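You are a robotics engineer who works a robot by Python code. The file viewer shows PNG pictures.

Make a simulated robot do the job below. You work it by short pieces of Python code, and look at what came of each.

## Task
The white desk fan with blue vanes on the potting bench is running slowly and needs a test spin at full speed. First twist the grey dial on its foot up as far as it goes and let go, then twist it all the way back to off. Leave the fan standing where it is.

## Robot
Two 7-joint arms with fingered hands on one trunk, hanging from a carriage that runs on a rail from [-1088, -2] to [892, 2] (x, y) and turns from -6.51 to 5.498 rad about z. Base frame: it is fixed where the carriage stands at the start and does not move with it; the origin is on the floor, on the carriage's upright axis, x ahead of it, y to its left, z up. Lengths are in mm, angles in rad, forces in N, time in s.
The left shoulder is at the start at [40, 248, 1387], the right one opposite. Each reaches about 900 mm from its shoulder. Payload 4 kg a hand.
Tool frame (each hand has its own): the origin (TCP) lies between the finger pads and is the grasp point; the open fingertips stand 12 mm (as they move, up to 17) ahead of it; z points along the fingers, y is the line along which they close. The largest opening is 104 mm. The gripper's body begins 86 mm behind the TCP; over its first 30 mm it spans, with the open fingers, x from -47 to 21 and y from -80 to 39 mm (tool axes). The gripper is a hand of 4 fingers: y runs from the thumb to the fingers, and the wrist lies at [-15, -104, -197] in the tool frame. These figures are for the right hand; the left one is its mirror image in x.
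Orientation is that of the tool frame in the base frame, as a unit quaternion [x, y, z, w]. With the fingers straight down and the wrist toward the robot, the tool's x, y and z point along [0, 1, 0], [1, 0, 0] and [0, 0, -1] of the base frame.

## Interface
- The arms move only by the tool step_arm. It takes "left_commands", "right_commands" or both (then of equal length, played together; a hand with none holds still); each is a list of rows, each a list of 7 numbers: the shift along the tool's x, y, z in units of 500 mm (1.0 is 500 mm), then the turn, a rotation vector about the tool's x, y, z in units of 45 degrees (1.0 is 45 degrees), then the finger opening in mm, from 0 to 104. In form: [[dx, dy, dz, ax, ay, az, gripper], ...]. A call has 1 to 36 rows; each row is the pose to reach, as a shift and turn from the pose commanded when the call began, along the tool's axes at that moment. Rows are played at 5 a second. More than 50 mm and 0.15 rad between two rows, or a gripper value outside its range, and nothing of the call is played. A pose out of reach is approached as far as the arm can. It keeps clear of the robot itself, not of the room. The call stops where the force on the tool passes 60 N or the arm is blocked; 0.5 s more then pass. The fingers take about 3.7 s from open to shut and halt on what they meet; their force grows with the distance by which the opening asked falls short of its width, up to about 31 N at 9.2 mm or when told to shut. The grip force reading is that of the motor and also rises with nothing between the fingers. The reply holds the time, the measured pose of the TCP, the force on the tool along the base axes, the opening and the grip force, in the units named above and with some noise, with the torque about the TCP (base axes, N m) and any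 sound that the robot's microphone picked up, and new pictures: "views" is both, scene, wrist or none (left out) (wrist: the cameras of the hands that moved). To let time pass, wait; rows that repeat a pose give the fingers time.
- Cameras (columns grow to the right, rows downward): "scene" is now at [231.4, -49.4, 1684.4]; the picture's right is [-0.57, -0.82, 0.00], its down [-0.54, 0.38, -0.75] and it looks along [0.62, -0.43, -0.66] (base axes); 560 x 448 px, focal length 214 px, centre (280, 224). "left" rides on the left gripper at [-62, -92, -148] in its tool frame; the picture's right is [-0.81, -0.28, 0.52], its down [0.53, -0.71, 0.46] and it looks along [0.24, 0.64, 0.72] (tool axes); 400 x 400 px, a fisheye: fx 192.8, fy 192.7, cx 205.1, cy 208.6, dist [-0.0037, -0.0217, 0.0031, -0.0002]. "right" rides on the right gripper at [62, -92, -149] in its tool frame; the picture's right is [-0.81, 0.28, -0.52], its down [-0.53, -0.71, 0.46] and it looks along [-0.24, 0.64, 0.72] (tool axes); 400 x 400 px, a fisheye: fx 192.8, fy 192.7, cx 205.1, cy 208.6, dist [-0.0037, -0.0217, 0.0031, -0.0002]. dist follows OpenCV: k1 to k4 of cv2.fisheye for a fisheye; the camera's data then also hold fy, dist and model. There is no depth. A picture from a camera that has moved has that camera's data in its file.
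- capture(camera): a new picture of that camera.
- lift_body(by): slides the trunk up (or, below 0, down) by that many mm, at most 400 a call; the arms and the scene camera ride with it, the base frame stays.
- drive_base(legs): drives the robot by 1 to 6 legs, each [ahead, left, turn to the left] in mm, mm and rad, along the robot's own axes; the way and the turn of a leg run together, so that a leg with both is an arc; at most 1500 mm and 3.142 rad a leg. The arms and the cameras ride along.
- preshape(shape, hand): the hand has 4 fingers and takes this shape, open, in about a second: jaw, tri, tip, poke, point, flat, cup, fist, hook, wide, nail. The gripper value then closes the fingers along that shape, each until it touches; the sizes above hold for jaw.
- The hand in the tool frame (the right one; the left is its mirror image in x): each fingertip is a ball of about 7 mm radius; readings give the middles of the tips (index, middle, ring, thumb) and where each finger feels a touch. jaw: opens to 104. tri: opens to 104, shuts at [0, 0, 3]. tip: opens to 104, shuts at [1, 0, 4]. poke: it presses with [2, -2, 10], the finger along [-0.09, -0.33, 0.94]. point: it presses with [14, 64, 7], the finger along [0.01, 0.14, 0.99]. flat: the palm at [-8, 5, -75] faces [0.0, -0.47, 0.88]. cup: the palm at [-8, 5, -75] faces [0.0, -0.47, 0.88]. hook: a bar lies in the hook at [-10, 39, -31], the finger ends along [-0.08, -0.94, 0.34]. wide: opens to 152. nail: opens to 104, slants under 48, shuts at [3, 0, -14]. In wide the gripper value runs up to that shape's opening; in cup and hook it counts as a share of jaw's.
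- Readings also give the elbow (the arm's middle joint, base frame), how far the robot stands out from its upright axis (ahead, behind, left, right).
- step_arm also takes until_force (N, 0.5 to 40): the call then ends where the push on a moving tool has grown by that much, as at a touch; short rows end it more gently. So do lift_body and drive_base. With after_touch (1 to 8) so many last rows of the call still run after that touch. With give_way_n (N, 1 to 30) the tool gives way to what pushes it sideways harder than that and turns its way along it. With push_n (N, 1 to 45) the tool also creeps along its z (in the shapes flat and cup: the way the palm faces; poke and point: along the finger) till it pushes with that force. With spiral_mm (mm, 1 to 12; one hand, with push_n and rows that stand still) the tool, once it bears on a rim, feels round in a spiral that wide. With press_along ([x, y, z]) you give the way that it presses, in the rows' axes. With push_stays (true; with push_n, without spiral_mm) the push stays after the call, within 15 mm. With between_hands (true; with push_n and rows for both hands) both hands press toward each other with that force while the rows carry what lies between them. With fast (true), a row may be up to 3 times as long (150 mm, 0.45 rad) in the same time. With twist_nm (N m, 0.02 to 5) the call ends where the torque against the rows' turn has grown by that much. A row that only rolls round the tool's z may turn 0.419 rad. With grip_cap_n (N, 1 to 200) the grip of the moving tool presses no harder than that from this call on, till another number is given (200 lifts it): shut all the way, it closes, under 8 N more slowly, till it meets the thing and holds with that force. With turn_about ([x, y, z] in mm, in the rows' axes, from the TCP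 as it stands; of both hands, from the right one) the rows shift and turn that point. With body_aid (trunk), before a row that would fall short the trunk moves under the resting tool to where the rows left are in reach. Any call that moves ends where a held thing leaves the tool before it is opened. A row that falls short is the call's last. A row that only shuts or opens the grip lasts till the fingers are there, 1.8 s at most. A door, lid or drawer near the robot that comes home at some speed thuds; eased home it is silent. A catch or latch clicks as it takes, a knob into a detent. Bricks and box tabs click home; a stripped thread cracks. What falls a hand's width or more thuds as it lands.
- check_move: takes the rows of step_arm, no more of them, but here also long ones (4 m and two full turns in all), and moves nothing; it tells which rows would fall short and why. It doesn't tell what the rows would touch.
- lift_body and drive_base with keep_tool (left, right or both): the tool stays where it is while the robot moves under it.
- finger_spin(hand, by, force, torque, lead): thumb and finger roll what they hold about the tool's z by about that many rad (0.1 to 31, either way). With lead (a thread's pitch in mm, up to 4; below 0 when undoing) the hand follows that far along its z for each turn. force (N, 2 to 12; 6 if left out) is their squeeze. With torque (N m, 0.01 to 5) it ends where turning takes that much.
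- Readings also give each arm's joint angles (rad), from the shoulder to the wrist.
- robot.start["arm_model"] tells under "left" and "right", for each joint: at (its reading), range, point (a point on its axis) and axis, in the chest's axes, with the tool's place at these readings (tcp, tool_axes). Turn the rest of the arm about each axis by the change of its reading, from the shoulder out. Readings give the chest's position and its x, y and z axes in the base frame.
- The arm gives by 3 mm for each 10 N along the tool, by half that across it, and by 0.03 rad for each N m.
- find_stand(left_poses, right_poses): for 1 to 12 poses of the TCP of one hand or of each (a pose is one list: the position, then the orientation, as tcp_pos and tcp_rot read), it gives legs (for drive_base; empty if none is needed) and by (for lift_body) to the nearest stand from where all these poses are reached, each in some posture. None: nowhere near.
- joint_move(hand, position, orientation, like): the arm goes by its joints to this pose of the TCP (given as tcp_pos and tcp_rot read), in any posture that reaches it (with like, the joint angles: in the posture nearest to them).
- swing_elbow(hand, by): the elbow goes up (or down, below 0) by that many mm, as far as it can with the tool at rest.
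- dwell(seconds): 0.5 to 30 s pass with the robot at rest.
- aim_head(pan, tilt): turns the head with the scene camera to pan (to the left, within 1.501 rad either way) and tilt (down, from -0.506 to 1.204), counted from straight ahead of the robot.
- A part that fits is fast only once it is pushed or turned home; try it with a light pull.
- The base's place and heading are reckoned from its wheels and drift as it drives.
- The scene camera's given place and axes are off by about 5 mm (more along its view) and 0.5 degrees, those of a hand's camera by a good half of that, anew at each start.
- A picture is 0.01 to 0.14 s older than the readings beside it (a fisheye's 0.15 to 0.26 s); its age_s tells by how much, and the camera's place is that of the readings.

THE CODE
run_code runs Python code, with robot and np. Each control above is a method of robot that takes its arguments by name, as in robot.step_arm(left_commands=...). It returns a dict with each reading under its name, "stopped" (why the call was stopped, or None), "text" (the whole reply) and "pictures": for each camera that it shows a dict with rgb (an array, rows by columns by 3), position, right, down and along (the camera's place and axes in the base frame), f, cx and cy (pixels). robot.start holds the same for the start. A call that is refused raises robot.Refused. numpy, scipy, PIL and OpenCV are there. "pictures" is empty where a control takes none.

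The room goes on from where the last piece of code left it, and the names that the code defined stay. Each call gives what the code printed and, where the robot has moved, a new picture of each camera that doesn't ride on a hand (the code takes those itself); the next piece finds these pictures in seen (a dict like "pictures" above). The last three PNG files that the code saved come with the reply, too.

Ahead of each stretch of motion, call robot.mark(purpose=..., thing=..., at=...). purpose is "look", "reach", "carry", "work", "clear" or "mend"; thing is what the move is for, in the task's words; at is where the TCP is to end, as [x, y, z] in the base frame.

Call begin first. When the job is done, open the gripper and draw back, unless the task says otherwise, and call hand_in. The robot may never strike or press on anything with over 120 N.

Request:
begin()

```text
The code runs in /workdir/runs/start0.
clock: 0.0
left_tcp_pos: [584.3, -3.3, 1164.7]
left_tcp_rot: [0.707, 0.707, 0.001, 0.001]
left_ft_force: [-1.4, 0.0, -0.3]
left_wrist_torque: [0.0, 0.01, 0.0]
left_gripper_width: 103.8
left_gripper_force: 0.1
left_shape: jaw
left_fingertips: [[-6.4, 57.4, 3.6], [11.1, 59.1, 3.5], [27.4, 60.3, 0.5], [-0.6, -59.5, 1.8]]
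left_joint angles: [0.826, 0.075, -0.747, 1.667, 0.18, -1.745, 0.766]
left_elbow: [295.3, 253.8, 1185.2]
right_tcp_pos: [295.3, -424.7, 1076.7]
right_tcp_rot: [0.707, 0.707, 0.0, 0.001]
right_ft_force: [0.4, 0.1, -0.4]
right_wrist_torque: [-0.01, 0.01, 0.03]
right_gripper_width: 103.6
right_gripper_force: 0.0
right_shape: jaw
right_fingertips: [[6.1, 57.5, 3.0], [-10.9, 58.3, 3.4], [-28.4, 59.5, 0.0], [0.2, -58.7, 2.0]]
right_joint angles: [-0.782, 0.442, 0.773, 2.51, 0.876, -1.278, -0.03]
right_elbow: [-143.2, -407.8, 1171.1]
trunk travel left (down, up): [-589.0, 174.0]
robot x, y, heading: [-1.0, -6.9, 0.001]
stands out: [661.0, 219.0, 322.0, 499.0]
chest position: [0.5, -0.4, 1387.7]
chest axes: [[1.0, 0.0, 0.0], [0.0, 1.0, 0.0], [0.0, 0.0, 1.0]]
head pan, tilt: [-0.606, 0.721]
at 0 s; pictures: scene
```

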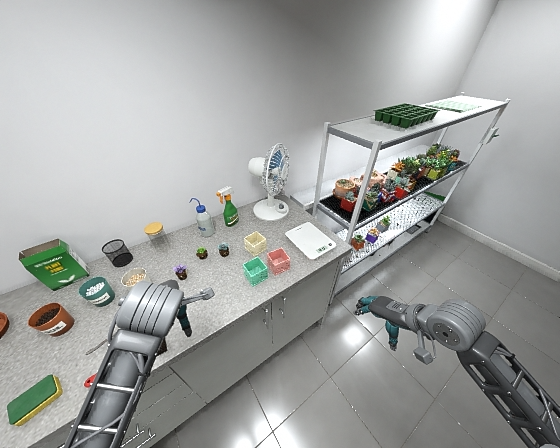

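```python
from PIL import Image
import json
s=robot.start
print({k:v for k,v in s.items() if k not in('pictures','text')})
p=s['pictures']['scene']
print({k:v for k,v in p.items() if k!='rgb'})
def save(rgb,name,box=None,sc=3):
    im=Image.fromarray(rgb)
    if box: im=im.crop(box)
    im=im.resize((int(im.width*sc),int(im.height*sc)),Image.BICUBIC); im.save(name)
save(p['rgb'],'a.png',None,2.5)
save(p['rgb'],'b.png',(220,130,340,270),8)
r=robot.capture(camera='right'); print(r['text'])
save(r['pictures']['right']['rgb'],'c.png',None,2)
```

```text
{'stopped': None, 'clock': 0.0, 'left_tcp_pos': [584.3, -3.3, 1164.7], 'left_tcp_rot': [0.707, 0.707, 0.001, 0.001], 'left_ft_force': [-1.4, 0.0, -0.3], 'left_wrist_torque': [0.0, 0.01, 0.0], 'left_gripper_width': 103.8, 'left_gripper_force': 0.1, 'left_shape': 'jaw', 'left_fingertips': [[-6.4, 57.4, 3.6], [11.1, 59.1, 3.5], [27.4, 60.3, 0.5], [-0.6, -59.5, 1.8]], 'left_joint angles': [0.826, 0.075, -0.747, 1.667, 0.18, -1.745, 0.766], 'left_elbow': [295.3, 253.8, 1185.2], 'right_tcp_pos': [295.3, -424.7, 1076.7], 'right_tcp_rot': [0.707, 0.707, 0.0, 0.001], 'right_ft_force': [0.4, 0.1, -0.4], 'right_wrist_torque': [-0.01, 0.01, 0.03], 'right_gripper_width': 103.6, 'right_gripper_force': 0.0, 'right_shape': 'jaw', 'right_fingertips': [[6.1, 57.5, 3.0], [-10.9, 58.3, 3.4], [-28.4, 59.5, 0.0], [0.2, -58.7, 2.0]], 'right_joint angles': [-0.782, 0.442, 0.773, 2.51, 0.876, -1.278, -0.03], 'right_elbow': [-143.2, -407.8, 1171.1], 'trunk travel left (down, up)': [-589.0, 174.0], 'robot x, y, heading': [-1.0, -6.9, 0.001], 'stands out': [661.0, 219.0, 322.0, 499.0], 'chest position': [0.5, -0.4, 1387.7], 'chest axes': [[1.0, 0.0, 0.0], [0.0, 1.0, 0.0], [0.0, 0.0, 1.0]], 'head pan, tilt': [-0.606, 0.721], 'arm_model': {'left': {'at':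 [0.82502, 0.07505, -0.74787, 1.66661, 0.17907, -1.74585, 0.7655], 'range': [[-1.15192, 2.96706], [-0.40143, 2.56563], [-2.56563, 2.56563], [0.03491, 2.51327], [-2.86234, 2.86234], [-2.00713, 2.00713], [-3.00197, 3.00197]], 'point': [[40.0, 176.5, 0.0], [40.0, 248.3, 0.0], [111.3, 255.6, -65.8], [294.1, 251.8, -204.0], [370.1, 175.3, -159.6], [480.7, 12.3, -24.2], [513.8, 12.3, -68.1]], 'axis': [[0.0, -1.0, 0.0], [0.6786, 0.0, 0.7345], [-0.7325, -0.0751, 0.6767], [-0.421, -0.7311, -0.5369], [-0.4624, 0.6822, -0.5664], [-0.5533, -0.7212, -0.4169], [-0.6017, 0.0, 0.7987]], 'slides': [False, False, False, False, False, False, False], 'tcp': [585.1, -2.7, -221.4], 'tool_axes': [[-0.0001, 1.0, -0.0001], [1.0, 0.0001, -0.0001], [-0.0001, -0.0001, -1.0]]}, 'right': {'at': [-0.78156, 0.44227, 0.7737, 2.50996, 0.87668, -1.27845, -0.02897], 'range': [[-1.15192, 2.96706], [-0.40143, 2.56563], [-2.56563, 2.56563], [0.03491, 2.51327], [-2.86234, 2.86234], [-2.00713, 2.00713], [-3.00197, 3.00197]], 'point': [[40.0, -176.5, 0.0], [40.0, -248.3, 0.0], [-22.0, -289.9, -62.4], [-144.5, -406.6, -217.1], [-32.7, -433.1, -197.1], [191.5, -439.7, -114.5], [224.6, -439.6, -158.4]], 'axis': [[0.0, -1.0, 0.0], [-0.7098, 0.0, 0.7044], [-0.6366, -0.428, -0.6415], [-0.2804, -0.6465, 0.7095], [0.938, -0.0275, 0.3456], [-0.0226, -0.9996, -0.0182], [0.6016, 0.0009, -0.7988]], 'slides': [False, False, False, False, False, False, False], 'tcp': [295.9, -424.5, -311.8], 'tool_axes': [[-0.0005, 1.0, 0.0007], [1.0, 0.0005, -0.0002], [-0.0002, 0.0007, -1.0]]}}}
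{'position': array([ 231.4,  -49.4, 1684.4]), 'right': array([-0.5688, -0.8225,  0.    ]), 'down': array([-0.5423,  0.3751, -0.7518]), 'along': array([ 0.6184, -0.4277, -0.6593]), 'f': 214.3, 'cx': 280.0, 'cy': 224.0, 'age_s': 0.053}
taken
at 2 s; pictures: a.png, b.png, c.png
```

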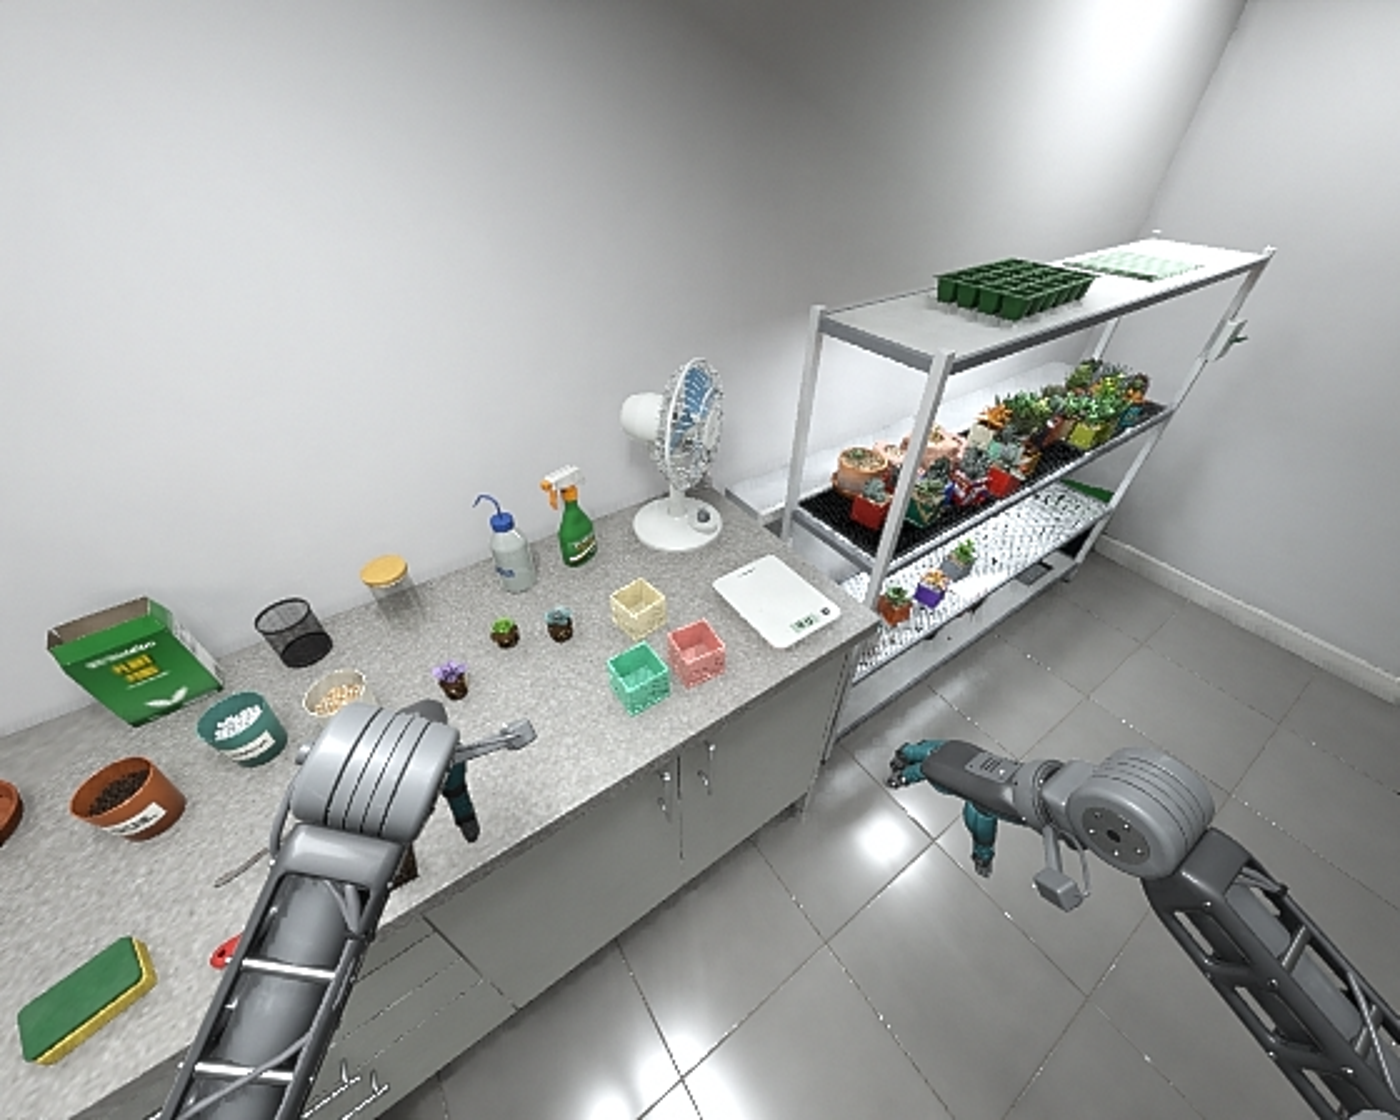

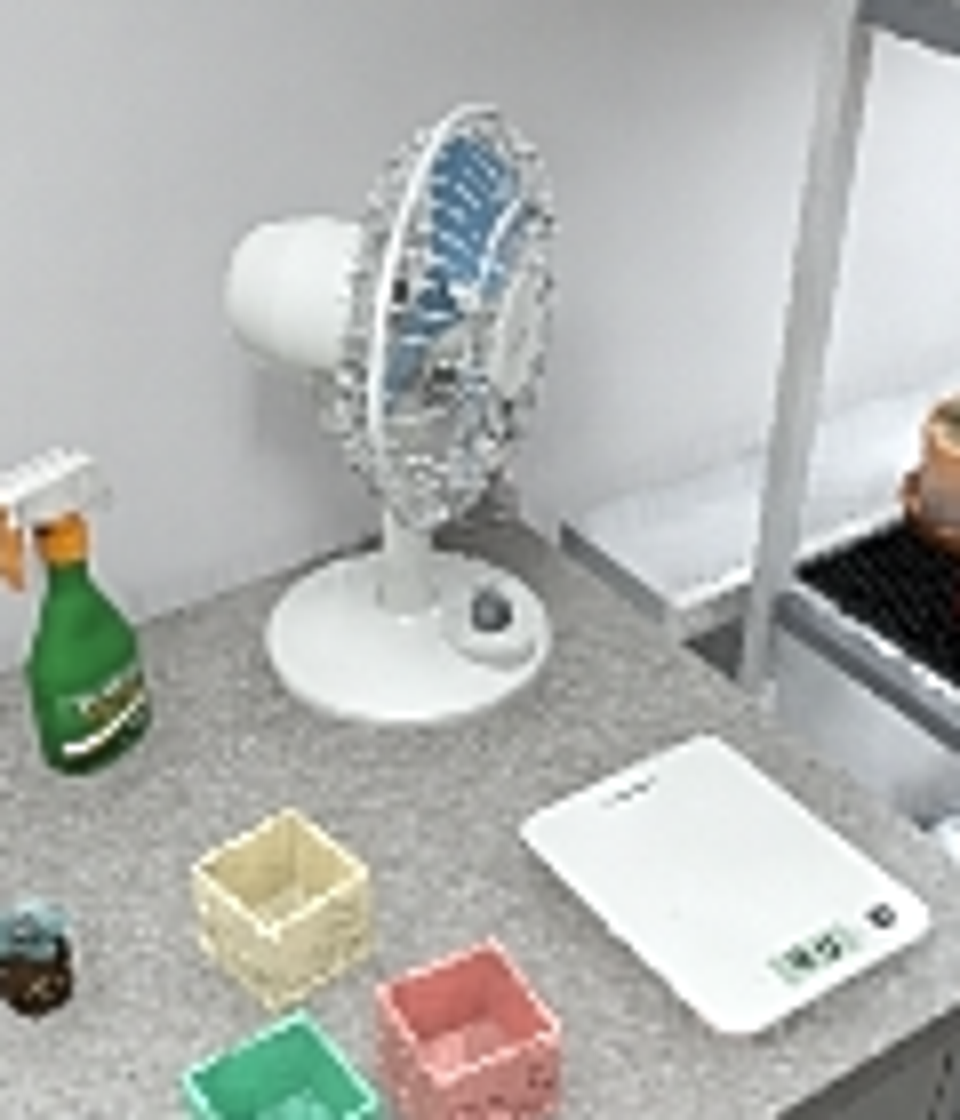

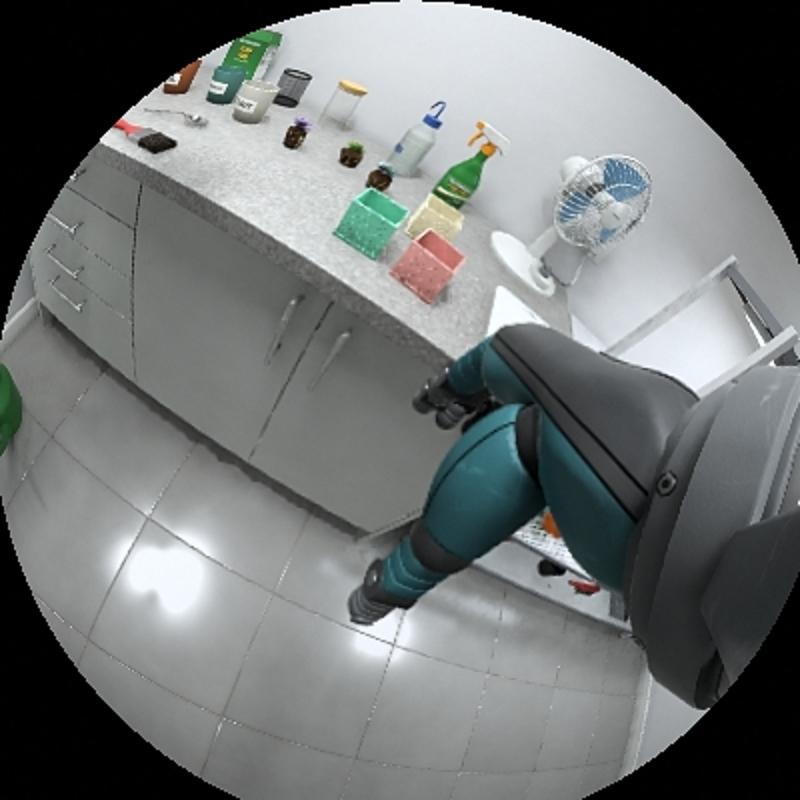

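```python
import cv2
from scipy.spatial.transform import Rotation as R
def ray(p,u,v):
    if 'dist' in p and p.get('dist') is not None:
        K=np.array([[p['f'],0,p['cx']],[0,p.get('fy',p['f']),p['cy']],[0,0,1.]])
        x=(u-p['cx'])/p['f']; y=(v-p['cy'])/p.get('fy',p['f'])
        td=np.hypot(x,y); k=p['dist']; t=td
        for _ in range(20):
            t=td/(1+k[0]*t**2+k[1]*t**4+k[2]*t**6+k[3]*t**8)
        d=np.array([np.sin(t)*x/max(td,1e-9),np.sin(t)*y/max(td,1e-9),np.cos(t)])
    else:
        d=np.array([(u-p['cx'])/p['f'],(v-p['cy'])/p['f'],1.])
    w=d[0]*np.array(p['right'])+d[1]*np.array(p['down'])+d[2]*np.array(p['along'])
    return np.array(p['position'],float),w/np.linalg.norm(w)
def proj(p,X):
    X=np.array(X,float)-np.array(p['position'])
    x,y,z=X@np.array(p['right']),X@np.array(p['down']),X@np.array(p['along'])
    if p.get('dist') is not None:
        r=np.hypot(x,y); t=np.arctan2(r,z); k=p['dist']
        td=t*(1+k[0]*t**2+k[1]*t**4+k[2]*t**6+k[3]*t**8)
        return np.array([p['cx']+p['f']*td*x/r,p['cy']+p.get('fy',p['f'])*td*y/r]).T
    return np.array([p['cx']+p['f']*x/z,p['cy']+p['f']*y/z]).T
def tri(*rays):
    A=np.zeros((3,3));b=np.zeros(3)
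    for o,d in rays:
        M=np.eye(3)-np.outer(d,d);A+=M;b+=M@o
    X=np.linalg.solve(A,b)
    return X.round(1),[round(float(np.linalg.norm(np.cross(X-o,d))),1) for o,d in rays]
def onz(p,u,v,z):
    o,d=ray(p,u,v); return (o+d*(z-o[2])/d[2]).round(1)
S0=p; R0=r['pictures']['right']
print({k:v for k,v in R0.items() if k!='rgb'})
L0=robot.capture(camera='left')['pictures']['left']
save(L0['rgb'],'a.png',None,2)
save(R0['rgb'],'b.png',(220,60,340,180),8)
save(R0['rgb'],'c.png',(140,70,260,190),8)
```

```text
{'position': array([ 202. , -363.5, 1223.8]), 'right': array([ 0.2768, -0.8102,  0.5166]), 'down': array([-0.7135, -0.5334, -0.4543]), 'along': array([ 0.6436, -0.2428, -0.7258]), 'f': 192.8, 'cx': 205.1, 'cy': 208.6, 'fy': 192.7, 'dist': array([-0.0037, -0.0217,  0.0031, -0.0002]), 'model': 'fisheye', 'age_s': 0.224}
at 4 s; pictures: a.png, b.png, c.png
```

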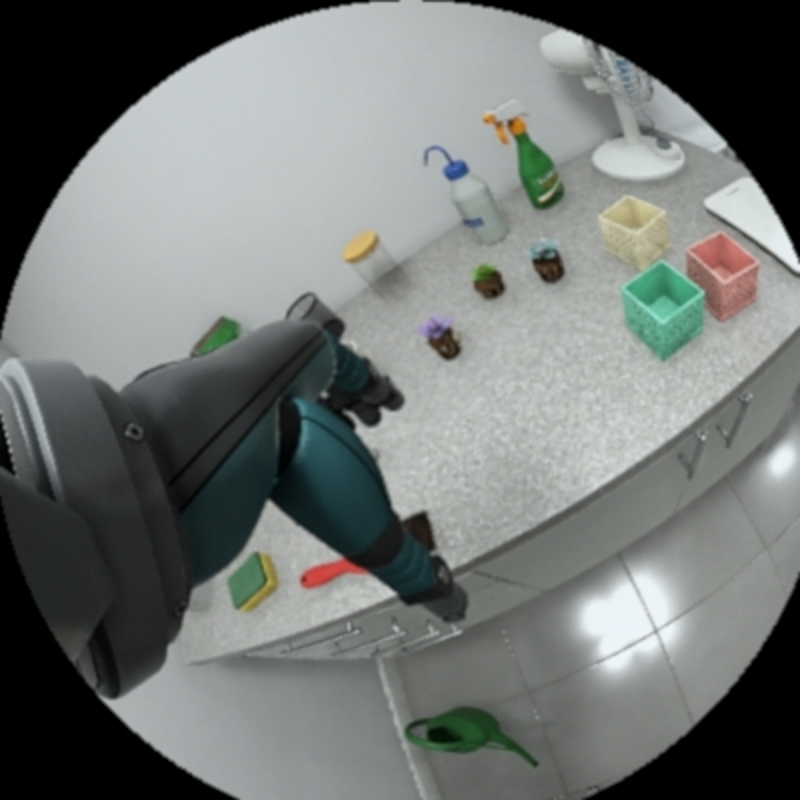

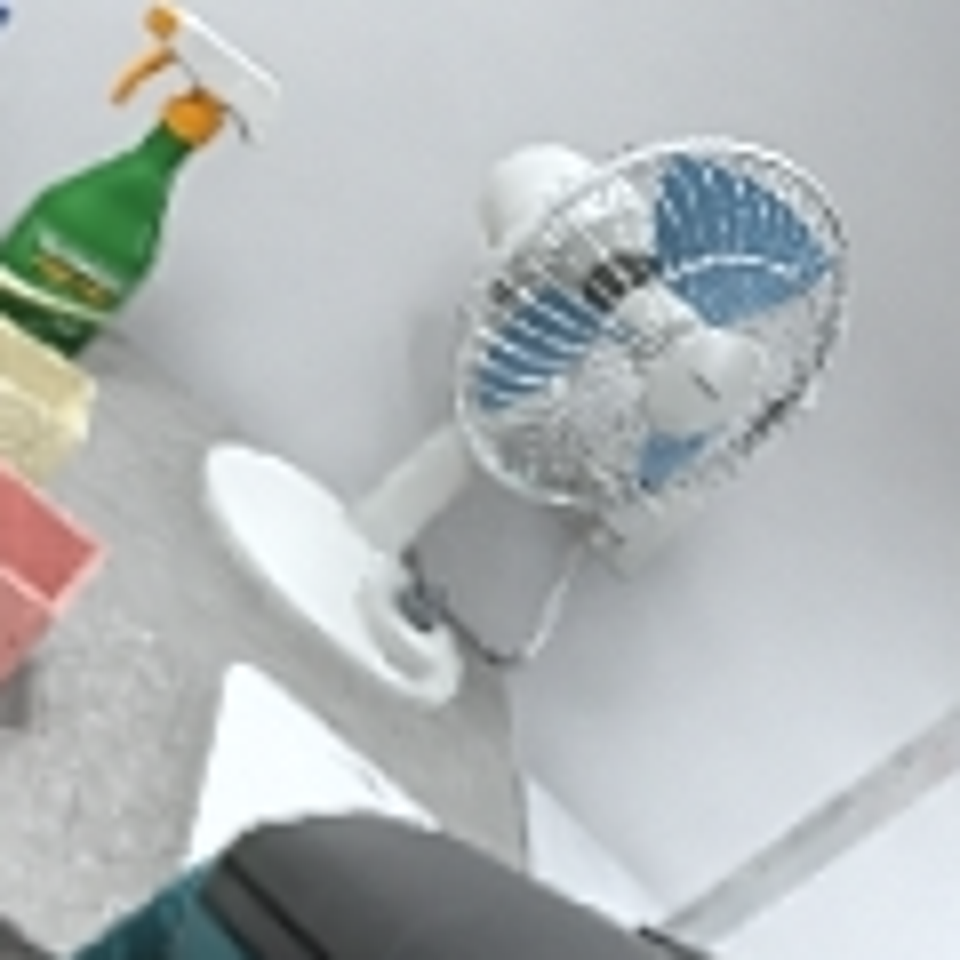

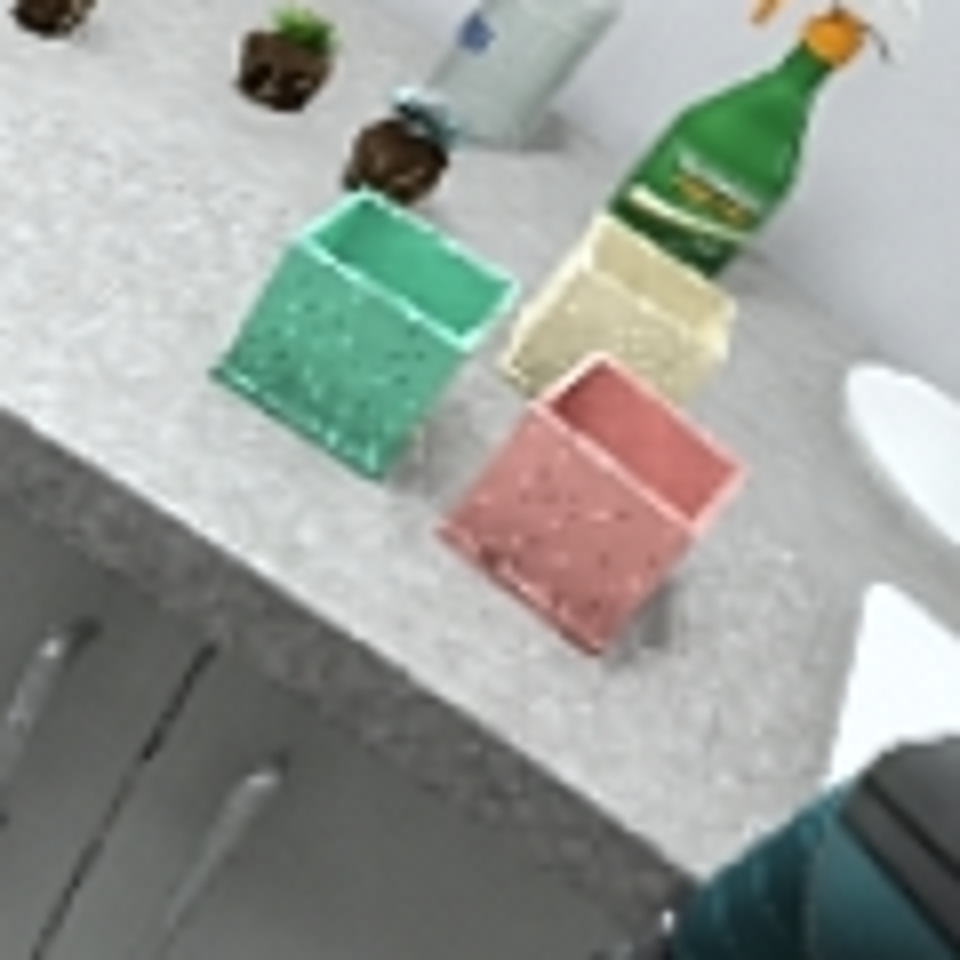

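```python
def sc(x,y): return (220+x/8-.5,130+y/8-.5)
def rc(x,y): return (220+x/8-.5,60+y/8-.5)
print('dial',tri(ray(S0,*sc(490,608)),ray(R0,*rc(422,607)),ray(L0,331.5,73.5)))
print('hub',tri(ray(S0,*sc(520,335)),ray(R0,*rc(703,380))))
print('scale corner',tri(ray(S0,*sc(520,828)),ray(R0,*rc(235,662)),ray(L0,352,101.5)))
print('spray cap',tri(ray(S0,*sc(60,540)),ray(R0,*rc(192,117)),ray(L0,258,62.5)))
print('stem',tri(ray(S0,*sc(405,598)),ray(R0,*rc(372,535)),ray(L0,316,70)))
for z in (880,900,920):
  print(z,[onz(S0,u/2.5,v/2.5,z) for u,v in [(880,620),(430,900),(80,1112),(712,487),(0,738),(770,553),(840,610),(783,647),(713,583)]])
save(L0['rgb'],'a.png',(260,0,380,120),8)
```

```text
dial (array([1051.1, -627.5,  949.4]), [5.2, 3.7, 1.9])
hub (array([1034. , -635.3, 1170.6]), [3.2, 3.2])
scale corner (array([ 874.2, -528.9,  925.9]), [7.1, 3.8, 7.0])
spray cap (array([1116.6, -347.6, 1083.9]), [8.4, 4.3, 7.2])
stem (array([1099.7, -586.9,  953.5]), [9.6, 5.9, 10.4])
880 [array([ 628. , -765.7,  880. ]), array([628.4, 109.8, 880. ]), array([634.1, 461.4, 880. ]), array([1213. , -767.7,  880. ]), array([1276.8,  633.3,  880. ]), array([ 914. , -718.3,  880. ]), array([ 693.6, -719.4,  880. ]), array([ 686.6, -558.2,  880. ]), array([ 907.6, -551.4,  880. ])]
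900 [array([ 618.1, -747.9,  900. ]), array([618.6, 105.8, 900. ]), array([624.1, 448.7, 900. ]), array([1188.6, -749.8,  900. ]), array([1250.8,  616.4,  900. ]), array([ 897.1, -701.7,  900. ]), array([ 682.1, -702.8,  900. ]), array([ 675.3, -545.5,  900. ]), array([ 890.7, -538.9,  900. ])]
920 [array([ 608.3, -730. ,  920. ]), array([608.7, 101.9, 920. ]), array([614.1, 436. , 920. ]), array([1164.2, -731.9,  920. ]), array([1224.8,  599.4,  920. ]), array([ 880.1, -685. ,  920. ]), array([ 670.6, -686.1,  920. ]), array([ 664. , -532.9,  920. ]), array([ 873.9, -526.4,  920. ])]
at 4 s; pictures: a.png
```

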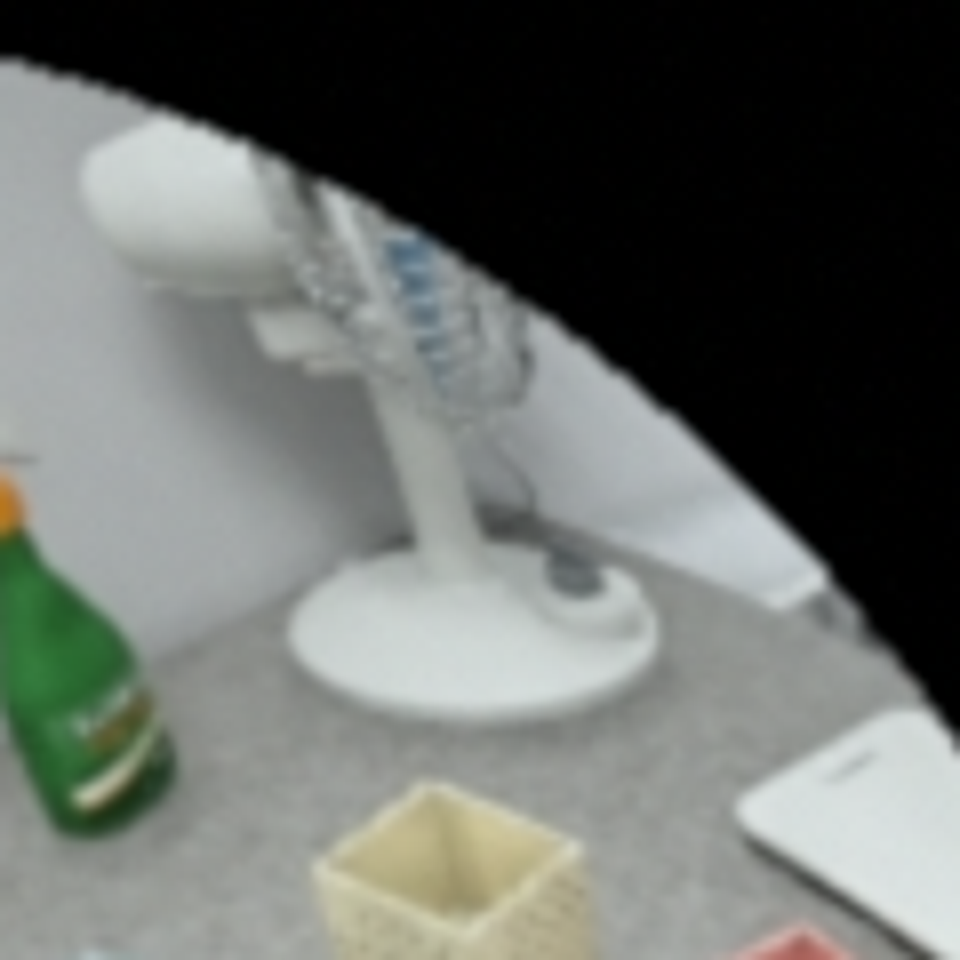

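```python
print('front post top',tri(ray(S0,945/2.5,352/2.5),ray(R0,790/2,332/2)))
print('rear post top',tri(ray(S0,818/2.5,308/2.5),ray(R0,733/2,260/2)))
print('floor', onz(S0,828/2.5,762/2.5,0), onz(S0,1070/2.5,580/2.5,0), onz(S0,805/2.5,815/2.5,0))
from scipy.optimize import least_squares
def circ_res(C,n,rad,obs):
    n=n/np.linalg.norm(n); a=np.cross(n,[0.3,0.5,0.81]);a/=np.linalg.norm(a);b=np.cross(n,a)
    t=np.linspace(0,2*np.pi,1441)[:,None]
    P=C+rad*(np.cos(t)*a+np.sin(t)*b); out=[]
    for pic,pts in obs:
        q=proj(pic,P)
        for pt in pts: out.append(np.min(np.linalg.norm(q-np.array(pt),axis=1)))
    return np.array(out)
def lc(x,y): return (260+x/8-.5,y/8-.5)
obs=[(S0,[sc(*q) for q in [(480,106),(440,135),(405,205),(383,300),(374,400),(385,470)]]),(R0,[rc(*q) for q in [(700,138),(600,168),(520,240),(465,350),(470,450),(560,503),(800,170),(848,260),(820,370)]])]
f=least_squares(lambda v:circ_res(v[:3],np.array([np.cos(v[3])*np.cos(v[4]),np.sin(v[3])*np.cos(v[4]),np.sin(v[4])]),v[5],obs),[1060,-610,1170,3.8,0,115],x_scale=[10,10,10,.1,.1,10],diff_step=1e-3)
print('cage',f.x.round(2),np.degrees(f.x[3:5]),f.fun.round(1))
obs=[(S0,[sc(*q) for q in [(267,632),(300,580),(370,550),(520,580),(550,635),(500,695),(410,715),(310,690)]]),(R0,[rc(*q) for q in [(207,460),(260,452),(235,540),(330,635),(430,700),(458,670)]]),(L0,[lc(*q) for q in [(290,632),(340,570),(658,630),(600,690),(480,712),(360,692)]])]
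f=least_squares(lambda v:circ_res(v[:3],np.array([0,0,1.]),v[3],obs),[1080,-590,915,95],diff_step=1e-3)
print('foot',f.x.round(2),f.fun.round(1))
```

```text
front post top (array([ 758.7, -928.1, 1343.8]), [0.9, 0.9])
rear post top (array([1065.6, -926.7, 1344. ]), [1.5, 1.5])
floor [ 728.2 -912.     0. ] [  734.6 -2455.2     0. ] [ 643.4 -729.     0. ]
cage [ 1.07357e+03 -6.18300e+02  1.17134e+03  3.70000e+00  2.00000e-02
  1.30800e+02] [212.2801687    0.99125675] [0.8 0.  0.3 0.1 0.5 0.5 0.4 0.2 0.9 0.6 0.8 0.2 0.5 0.3 0.2]
foot [1102.89 -589.79  921.35  104.38] [0.9 0.2 0.6 1.4 0.5 0.6 0.8 0.8 0.1 0.4 1.1 0.6 1.2 0.4 0.1 1.8 0.7 1.1
 1.2 1.9]
at 4 s; pictures: none, as the robot has not moved
```

```python
AM=robot.start['arm_model']
def fk(side,q):
    m=AM[side]; Rm=np.eye(3); t=np.zeros(3); pts=[]
    for i in range(7):
        a=np.array(m['axis'][i]);a/=np.linalg.norm(a); p0=np.array(m['point'][i])
        pts.append(Rm@p0+t)
        Ri=R.from_rotvec(a*(q[i]-m['at'][i])).as_matrix()
        t=Rm@(p0-Ri@p0)+t; Rm=Rm@Ri
    return Rm@np.array(m['tcp'])+t, Rm@np.array(m['tool_axes']).T, np.array(pts)
def Rz(a): return R.from_euler('z',a).as_matrix()
def ik(side,P,Rt,stand,q0,w=3.):
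    x,h,z=stand; Rb=Rz(h); Pc=Rb.T@(np.array(P)-[x,0,z]); Rc=Rb.T@Rt
    rg=np.array(AM[side]['range'])
    def f(q):
        a,b,_=fk(side,q)
        return np.r_[a-Pc,300*R.from_matrix(b@Rc.T).as_rotvec(),w*(q-q0)]
    s=least_squares(f,np.clip(q0,rg[:,0]+.031,rg[:,1]-.031),bounds=(rg[:,0]+.03,rg[:,1]-.03))
    pts=fk(side,s.x)[2]@Rb.T+[x,0,z]
    return s.x,np.linalg.norm(s.fun[:6]),pts
DOWN=np.array([[0,1,0],[1,0,0],[0,0,-1.]]).T
def ori(psi,beta,alpha=0):
    # psi heading of tool y (deg); beta: hand leans to tool -x ; alpha: hand leans to tool -y
    return Rz(np.radians(psi))@R.from_euler('y',-alpha,degrees=True).as_matrix()@R.from_euler('x',beta,degrees=True).as_matrix()@DOWN
D=np.array([1051,-627,950.])
print((ori(-58,50)@[15,-104,-197]+D).round(),(ori(-58,50)@[-62,-92,-148]+D).round())
q0=np.array(AM['left']['at'])
for stand in [(450,-1.1,1388),(550,-1.1,1388),(550,-1.57,1388),(500,-1.57,1330),(450,-1.57,1300),(600,-1.57,1300),(550,-1.9,1330),(650,-1.9,1330),(600,-2.2,1388)]:
    print(stand); q=q0.copy()
    for psi in (-85,-58,-30,0,20):
        q,e,pts=ik('left',D,ori(psi,50),stand,q)
        print('  ',psi,round(e,1),q.round(2),'elbow',pts[3].round(),'wr',pts[5].round())
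print(robot.find_stand(left_poses=[list(D)+list(R.from_matrix(ori(ps,50)).as_quat()) for ps in (-85,-58,-30,0)])['text'])
print(robot.find_stand(right_poses=[list(D)+list(R.from_matrix(ori(ps,35)).as_quat()) for ps in (-85,-58,-30,0)])['text'])
```

```text
[ 876. -614. 1088.] [ 872. -630.  998.]
(450, -1.1, 1388)
   -85 32.3 [ 1.09 -0.03 -1.13  0.19 -0.16 -0.53  0.38] elbow [ 789. -201. 1249.] wr [ 896. -502. 1100.]
   -58 82.1 [ 1.11 -0.09 -1.1   0.18 -0.17 -0.9   0.62] elbow [ 773. -210. 1258.] wr [ 864. -521. 1118.]
   -30 142.3 [ 1.14 -0.11 -1.02  0.18 -0.14 -1.21  0.82] elbow [ 770. -216. 1270.] wr [ 857. -533. 1143.]
   0 204.5 [ 1.18 -0.1  -0.89  0.18 -0.06 -1.49  1.08] elbow [ 778. -219. 1284.] wr [ 875. -539. 1172.]
   20 239.1 [ 1.21 -0.07 -0.78  0.18  0.03 -1.65  1.3 ] elbow [ 791. -218. 1294.] wr [ 901. -537. 1192.]
(550, -1.1, 1388)
   -85 10.8 [ 1.06 -0.17 -1.16  0.19 -0.21 -0.69  0.47] elbow [ 845. -211. 1245.] wr [ 901. -524. 1092.]
   -58 65.7 [ 1.09 -0.22 -1.11  0.18 -0.2  -1.04  0.68] elbow [ 831. -218. 1256.] wr [ 875. -538. 1114.]
   -30 126.9 [ 1.13 -0.23 -1.02  0.18 -0.14 -1.33  0.88] elbow [ 831. -224. 1269.] wr [ 876. -549. 1141.]
   0 186.8 [ 1.17 -0.21 -0.88  0.18 -0.05 -1.6   1.15] elbow [ 844. -227. 1284.] wr [ 902. -556. 1171.]
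   20 218.0 [ 1.19 -0.17 -0.75  0.18  0.04 -1.76  1.39] elbow [ 859. -227. 1293.] wr [ 934. -556. 1189.]
(550, -1.57, 1388)
   -85 0.0 [ 0.66  0.73 -0.93  1.23 -0.11 -1.16  0.53] elbow [ 995. -212. 1194.] wr [ 901. -535. 1088.]
   -58 0.1 [ 0.85  0.43 -0.9   0.75 -0.14 -1.4   0.69] elbow [ 913. -281. 1201.] wr [ 876. -613. 1088.]
   -30 39.9 [ 1.08  0.2  -0.85  0.18 -0.11 -1.47  0.9 ] elbow [ 840. -334. 1253.] wr [ 885. -652. 1108.]
   0 99.1 [ 1.12  0.24 -0.73  0.18 -0.   -1.73  1.15] elbow [ 857. -337. 1268.] wr [ 920. -659. 1139.]
   20 129.9 [ 1.13  0.29 -0.62  0.18  0.09 -1.88  1.37] elbow [ 875. -337. 1277.] wr [ 958. -658. 1157.]
(500, -1.57, 1330)
   -85 0.0 [ 0.66  0.85 -0.84  1.32 -0.01 -1.15  0.41] elbow [ 977. -198. 1160.] wr [ 901. -535. 1088.]
   -58 0.1 [ 0.86  0.57 -0.84  0.9  -0.1  -1.44  0.57] elbow [ 905. -269. 1160.] wr [ 876. -613. 1088.]
   -30 28.9 [ 1.15  0.27 -0.84  0.18 -0.11 -1.47  0.79] elbow [ 814. -339. 1219.] wr [ 884. -664. 1100.]
   0 92.2 [ 1.19  0.31 -0.74  0.18 -0.03 -1.75  1.05] elbow [ 828. -341. 1233.] wr [ 914. -666. 1128.]
   20 126.2 [ 1.2   0.36 -0.64  0.18  0.05 -1.91  1.27] elbow [ 844. -338. 1242.] wr [ 948. -662. 1146.]
(450, -1.57, 1300)
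   -85 0.0 [ 0.68  0.92 -0.79  1.3   0.07 -1.09  0.32] elbow [ 944. -190. 1147.] wr [ 901. -535. 1088.]
   -58 0.1 [ 0.89  0.65 -0.81  0.89 -0.06 -1.39  0.49] elbow [ 876. -265. 1145.] wr [ 876. -613. 1088.]
   -30 30.6 [ 1.19  0.34 -0.84  0.18 -0.11 -1.43  0.72] elbow [ 786. -338. 1203.] wr [ 881. -662. 1099.]
   0 96.5 [ 1.22  0.37 -0.75  0.18 -0.04 -1.72  0.98] elbow [ 798. -339. 1216.] wr [ 906. -662. 1125.]
   20 133.2 [ 1.24  0.42 -0.65  0.18  0.03 -1.88  1.19] elbow [ 812. -336. 1224.] wr [ 936. -656. 1142.]
(600, -1.57, 1300)
   -85 0.0 [ 0.71  0.75 -0.89  1.48 -0.05 -1.4   0.42] elbow [1053. -219. 1121.] wr [ 901. -535. 1088.]
   -58 0.0 [ 0.87  0.5  -0.87  1.08 -0.12 -1.68  0.59] elbow [ 982. -279. 1123.] wr [ 876. -613. 1088.]
   -30 10.6 [ 1.19  0.13 -0.85  0.19 -0.12 -1.65  0.83] elbow [ 869. -349. 1200.] wr [ 889. -685. 1092.]
   0 70.5 [ 1.23  0.19 -0.74  0.18 -0.02 -1.91  1.11] elbow [ 888. -351. 1213.] wr [ 931. -689. 1119.]
   20 100.4 [ 1.36  0.27 -2.02  0.18  1.47 -1.98  1.43] elbow [ 908. -350. 1220.] wr [ 972. -686. 1134.]
(550, -1.9, 1330)
   -85 0.1 [ 0.39  1.38 -0.92  1.67  0.21 -1.27  0.86] elbow [1053. -267. 1259.] wr [ 901. -535. 1088.]
   -58 0.0 [ 0.56  1.12 -0.87  1.38  0.26 -1.63  0.87] elbow [1006. -307. 1204.] wr [ 876. -613. 1088.]
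   -30 0.1 [ 0.79  0.86 -0.85  0.87  0.24 -1.84  0.94] elbow [ 934. -360. 1184.] wr [ 890. -697. 1088.]
   0 29.7 [ 1.09  0.62 -0.84  0.18  0.25 -1.84  1.08] elbow [ 851. -415. 1221.] wr [ 936. -736. 1103.]
   20 62.6 [ 1.12  0.69 -1.02  0.18  0.61 -1.98  1.31] elbow [ 869. -413. 1229.] wr [ 975. -731. 1120.]
(650, -1.9, 1330)
   -85 0.1 [ 0.37  1.16 -0.78  1.74  0.09 -1.52  0.76] elbow [1121. -282. 1198.] wr [ 901. -535. 1088.]
   -58 0.0 [ 0.55  0.91 -0.76  1.43  0.09 -1.84  0.83] elbow [1061. -321. 1159.] wr [ 876. -613. 1088.]
   -30 0.2 [ 0.95  0.8  -1.16  0.96  0.47 -1.98  1.13] elbow [1007. -383. 1196.] wr [ 890. -697. 1088.]
   0 15.5 [ 1.14  0.5  -1.1   0.19  0.52 -1.96  1.21] elbow [ 907. -422. 1218.] wr [ 943. -751. 1096.]
   20 43.2 [ 1.28  0.55 -2.4   0.19  1.98 -1.98  1.47] elbow [ 929. -422. 1226.] wr [ 990. -750. 1112.]
(600, -2.2, 1388)
   -85 0.1 [-0.56  0.63  0.46  1.74 -0.29 -1.23  0.42] elbow [1006. -206. 1158.] wr [ 901. -535. 1088.]
   -58 0.0 [-0.22  0.61  0.39  1.5  -0.39 -1.59  0.53] elbow [ 952. -271. 1129.] wr [ 876. -613. 1088.]
   -30 0.0 [ 0.14  0.63  0.36  1.09 -0.47 -1.83  0.71] elbow [ 901. -348. 1139.] wr [ 890. -697. 1088.]
   0 3.5 [ 0.75  0.76  0.29  0.21 -0.54 -1.8   1.07] elbow [ 859. -458. 1241.] wr [ 945. -765. 1090.]
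   20 35.0 [ 0.76  0.82  0.39  0.18 -0.45 -1.94  1.26] elbow [ 878. -458. 1254.] wr [ 986. -761. 1109.]
legs: None
by: None
legs: [[747.8, 1.7, 0.0]]
by: -200.0
at 7 s; pictures: scene
```

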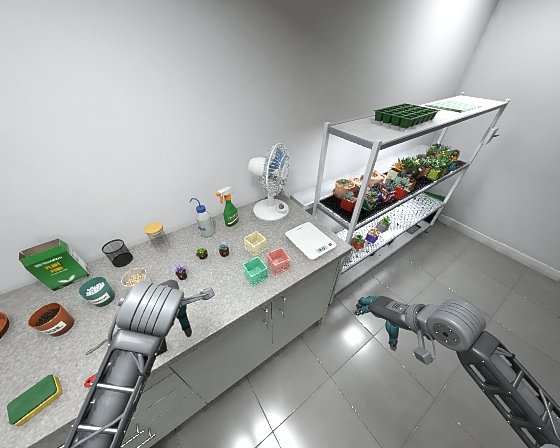

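```python
q0=np.array(AM['right']['at'])
for stand in [(560,0,1388),(560,0,1280),(650,0,1300),(720,0,1300),(650,-0.3,1300)]:
    print(stand)
    for nm,beta,ps in (('A',45,(-75,-45,-15,15)),('E',-58,(20,50,80,110))):
        q=np.array([0,0.8,0.3,1.5,0,-0.5,0 if nm=='A' else -1.])
        for psi in ps:
            q,e,pts=ik('right',D,ori(psi,beta),stand,q)
            print('  ',nm,psi,round(e,1),q.round(2),'elbow',pts[3].round(),'wr',pts[5].round(),'cam',(D+ori(psi,beta)@[62,-92,-149]).round())
def rc2(x,y): return (140+x/8-.5,70+y/8-.5)
print('yellow top corners',tri(ray(S0,*sc(368,865)),ray(R0,*rc2(718,345)),ray(L0,*lc(582,848))), tri(ray(S0,*sc(290,812)),ray(R0,*rc2(735,300)),ray(L0,*lc(432,788))))
print('pink',tri(ray(S0,*sc(492,942)),ray(R0,*rc2(745,468)),ray(L0,*lc(803,930))))
```

```text
(560, 0, 1388)
   A -75 0.0 [ 0.01  0.15  0.77  1.56  0.36 -0.74  0.72] elbow [ 627. -318. 1071.] wr [ 879. -565. 1079.] cam [ 968. -554. 1099.]
   A -45 0.1 [ 0.09  0.37  0.83  1.27  0.99 -1.01 -0.04] elbow [ 648. -387. 1097.] wr [ 871. -659. 1079.] cam [ 942. -605. 1099.]
   A -15 0.2 [ 0.43  0.66  0.74  0.62  1.12 -1.37 -0.64] elbow [ 722. -463. 1175.] wr [ 911. -745. 1079.] cam [ 946. -663. 1099.]
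   A 15 50.6 [ 0.78  0.8   0.51  0.18  0.97 -1.58 -1.06] elbow [ 770. -491. 1253.] wr [ 955. -754. 1107.] cam [ 978. -710. 1099.]
   E 20 0.0 [-0.2   0.42  0.37  1.62  0.09 -0.47 -0.8 ] elbow [ 569. -391. 1096.] wr [ 898. -513. 1067.] cam [ 910. -509.  976.]
   E 50 0.1 [-0.46  1.15 -0.04  1.45  0.28  0.15 -0.35] elbow [ 569. -544. 1255.] wr [ 862. -604. 1067.] cam [ 870. -595.  976.]
   E 80 0.2 [-0.02  1.21 -0.44  1.02 -0.21  0.87 -0.04] elbow [ 625. -547. 1261.] wr [ 876. -702. 1067.] cam [ 878. -690.  976.]
   E 110 22.0 [ 0.71  0.93 -0.83  0.19 -0.67  1.66 -0.24] elbow [ 755. -494. 1240.] wr [ 924. -759. 1080.] cam [ 933. -768.  976.]
(560, 0, 1280)
   A -75 0.0 [ 0.06  0.19  0.79  1.81  0.3  -1.03  0.8 ] elbow [ 641. -330.  967.] wr [ 879. -565. 1079.] cam [ 968. -554. 1099.]
   A -45 0.1 [ 0.12  0.4   0.87  1.52  0.88 -1.22  0.19] elbow [ 653. -395.  994.] wr [ 871. -659. 1079.] cam [ 942. -605. 1099.]
   A -15 0.1 [ 0.35  0.64  0.78  1.02  1.12 -1.54 -0.33] elbow [ 705. -459. 1055.] wr [ 911. -745. 1079.] cam [ 946. -663. 1099.]
   A 15 20.1 [ 0.96  0.86  0.47  0.19  0.9  -1.74 -0.94] elbow [ 780. -504. 1187.] wr [ 974. -781. 1088.] cam [ 978. -710. 1099.]
   E 20 0.0 [-0.24  0.53  0.44  1.87  0.21 -0.73 -0.79] elbow [ 562. -423. 1008.] wr [ 898. -513. 1067.] cam [ 910. -509.  976.]
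   E 50 0.1 [-0.25  0.55  0.64  1.71  1.23 -0.81 -1.89] elbow [ 557. -434. 1015.] wr [ 862. -604. 1067.] cam [ 870. -595.  976.]
   E 80 0.1 [-0.05  0.69  0.67  1.32  1.64 -1.33 -2.49] elbow [ 613. -469. 1040.] wr [ 876. -702. 1067.] cam [ 878. -690.  976.]
   E 110 4.7 [ 0.46  0.87  0.39  0.67  1.57 -1.87 -2.97] elbow [ 715. -503. 1112.] wr [ 935. -776. 1070.] cam [ 933. -768.  976.]
(650, 0, 1300)
   A -75 0.0 [-0.18  0.12  0.91  1.95  0.49 -0.99  0.73] elbow [ 653. -312.  983.] wr [ 879. -565. 1079.] cam [ 968. -554. 1099.]
   A -45 0.1 [-0.14  0.35  0.99  1.67  1.06 -1.22  0.14] elbow [ 665. -382. 1004.] wr [ 871. -659. 1079.] cam [ 942. -605. 1099.]
   A -15 0.1 [ 0.02  0.61  0.91  1.24  1.3  -1.56 -0.33] elbow [ 714. -454. 1048.] wr [ 911. -745. 1079.] cam [ 946. -663. 1099.]
   A 15 0.2 [ 0.46  0.86  0.58  0.6   1.24 -1.87 -0.85] elbow [ 802. -504. 1132.] wr [ 989. -799. 1079.] cam [ 978. -710. 1099.]
   E 20 0.0 [-0.54  0.43  0.59  2.03  0.29 -0.62 -0.83] elbow [ 565. -400. 1040.] wr [ 898. -513. 1067.] cam [ 910. -509.  976.]
   E 50 0.2 [-0.46  0.4   0.82  1.84  1.37 -0.86 -2.06] elbow [ 580. -396. 1031.] wr [ 862. -604. 1067.] cam [ 870. -595.  976.]
   E 80 0.1 [-0.32  0.6   0.85  1.47  1.73 -1.37 -2.56] elbow [ 629. -451. 1052.] wr [ 876. -702. 1067.] cam [ 878. -690.  976.]
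   E 110 0.1 [ 0.    0.87  0.59  0.94  1.79 -1.86 -2.96] elbow [ 716. -507. 1103.] wr [ 937. -780. 1067.] cam [ 933. -768.  976.]
(720, 0, 1300)
   A -75 0.1 [-0.35  0.07  1.02  2.05  0.66 -0.98  0.67] elbow [ 665. -298.  992.] wr [ 879. -565. 1079.] cam [ 968. -554. 1099.]
   A -45 0.1 [-0.32  0.3   1.1   1.76  1.2  -1.23  0.09] elbow [ 679. -371. 1009.] wr [ 871. -659. 1079.] cam [ 942. -605. 1099.]
   A -15 0.1 [-0.2   0.58  1.02  1.36  1.44 -1.58 -0.34] elbow [ 724. -448. 1045.] wr [ 911. -745. 1079.] cam [ 946. -663. 1099.]
   A 15 0.1 [ 0.07  0.84  0.73  0.9   1.47 -1.9  -0.76] elbow [ 797. -504. 1101.] wr [ 989. -799. 1079.] cam [ 978. -710. 1099.]
   E 20 0.1 [-0.77  0.36  0.7   2.14  0.38 -0.52 -0.86] elbow [ 571. -383. 1071.] wr [ 898. -513. 1067.] cam [ 910. -509.  976.]
   E 50 0.2 [-0.6   0.29  0.95  1.92  1.5  -0.92 -2.18] elbow [ 604. -366. 1039.] wr [ 862. -604. 1067.] cam [ 870. -595.  976.]
   E 80 0.1 [-0.5   0.53  0.98  1.57  1.82 -1.42 -2.61] elbow [ 646. -434. 1058.] wr [ 876. -702. 1067.] cam [ 878. -690.  976.]
   E 110 0.1 [-0.3   0.83  0.77  1.11  1.9  -1.87 -2.97] elbow [ 720. -503. 1100.] wr [ 937. -780. 1067.] cam [ 933. -768.  976.]
(650, -0.3, 1300)
   A -75 0.0 [ 0.06  0.15  0.51  1.81  0.33 -0.99  0.77] elbow [ 641. -322.  984.] wr [ 879. -565. 1079.] cam [ 968. -554. 1099.]
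   A -45 0.1 [ 0.18  0.34  0.57  1.52  0.91 -1.19  0.15] elbow [ 654. -390. 1009.] wr [ 871. -659. 1079.] cam [ 942. -605. 1099.]
   A -15 0.1 [ 0.48  0.51  0.48  1.03  1.13 -1.53 -0.37] elbow [ 709. -456. 1066.] wr [ 911. -745. 1079.] cam [ 946. -663. 1099.]
   A 15 17.9 [ 1.05  0.62  0.24  0.19  0.95 -1.73 -0.98] elbow [ 788. -505. 1197.] wr [ 976. -783. 1087.] cam [ 978. -710. 1099.]
   E 20 0.0 [-0.11  0.54  0.12  1.87  0.2  -0.68 -0.83] elbow [ 564. -410. 1021.] wr [ 898. -513. 1067.] cam [ 910. -509.  976.]
   E 50 0.2 [-0.11  0.57  0.32  1.71  1.26 -0.8  -1.97] elbow [ 561. -423. 1030.] wr [ 862. -604. 1067.] cam [ 870. -595.  976.]
   E 80 0.1 [ 0.15  0.64  0.32  1.32  1.64 -1.34 -2.54] elbow [ 618. -462. 1053.] wr [ 876. -702. 1067.] cam [ 878. -690.  976.]
   E 110 8.8 [ 0.62  0.69  0.09  0.73  1.57 -1.86 -2.97] elbow [ 714. -499. 1116.] wr [ 934. -772. 1073.] cam [ 933. -768.  976.]
yellow top corners (array([ 849.9, -400.1,  981.5]), [4.3, 2.3, 4.5]) (array([ 924.7, -393.2,  975.9]), [8.9, 4.4, 5.6])
pink (array([ 767.5, -431.7,  975.5]), [7.4, 3.5, 5.1])
at 7 s; pictures: none, as the robot has not moved
```

```python
robot.mark(purpose='reach',thing='grey dial on the foot of the fan',at=[1051,-627,950])
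r=robot.preshape(shape='tip',hand='right'); print(r['text'])
R1=robot.capture(camera='right')['pictures']['right']
S1=robot.capture(camera='scene')['pictures']['scene']
save(R1['rgb'],'a.png',(140,130,340,330),5)
save(S1['rgb'],'b.png',(340,275,500,375),7)
```

```text
clock: 8.2
left_tcp_pos: [584.3, -3.4, 1164.7]
left_tcp_rot: [0.707, 0.707, 0.001, 0.001]
left_ft_force: [0.0, -0.4, 0.3]
left_wrist_torque: [0.02, 0.02, -0.01]
left_gripper_width: 103.8
left_gripper_force: 0.0
left_shape: jaw
left_fingertips: [[-6.4, 57.4, 3.6], [11.1, 59.1, 3.5], [27.4, 60.3, 0.5], [-0.6, -59.5, 1.8]]
left_joint angles: [0.826, 0.075, -0.747, 1.667, 0.18, -1.745, 0.766]
left_elbow: [295.3, 253.8, 1185.2]
right_tcp_pos: [295.3, -424.7, 1076.7]
right_tcp_rot: [0.707, 0.707, 0.0, 0.001]
right_ft_force: [-0.6, -0.3, 0.5]
right_wrist_torque: [-0.04, -0.01, 0.0]
right_gripper_width: 103.4
right_gripper_force: 0.0
right_shape: tip
right_fingertips: [[0.7, 58.7, 2.8], [-9.0, -3.8, -45.9], [-25.1, -7.8, -50.8], [0.2, -58.7, 2.0]]
right_joint angles: [-0.782, 0.442, 0.773, 2.51, 0.876, -1.278, -0.03]
right_elbow: [-145.5, -404.4, 1168.2]
trunk travel left (down, up): [-589.0, 174.0]
robot x, y, heading: [-1.0, -6.9, 0.001]
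stands out: [661.0, 219.0, 322.0, 499.0]
chest position: [0.5, -0.4, 1387.7]
chest axes: [[1.0, 0.0, 0.0], [0.0, 1.0, 0.0], [0.0, 0.0, 1.0]]
head pan, tilt: [-0.606, 0.721]
at 9 s; pictures: scene, a.png, b.png
```

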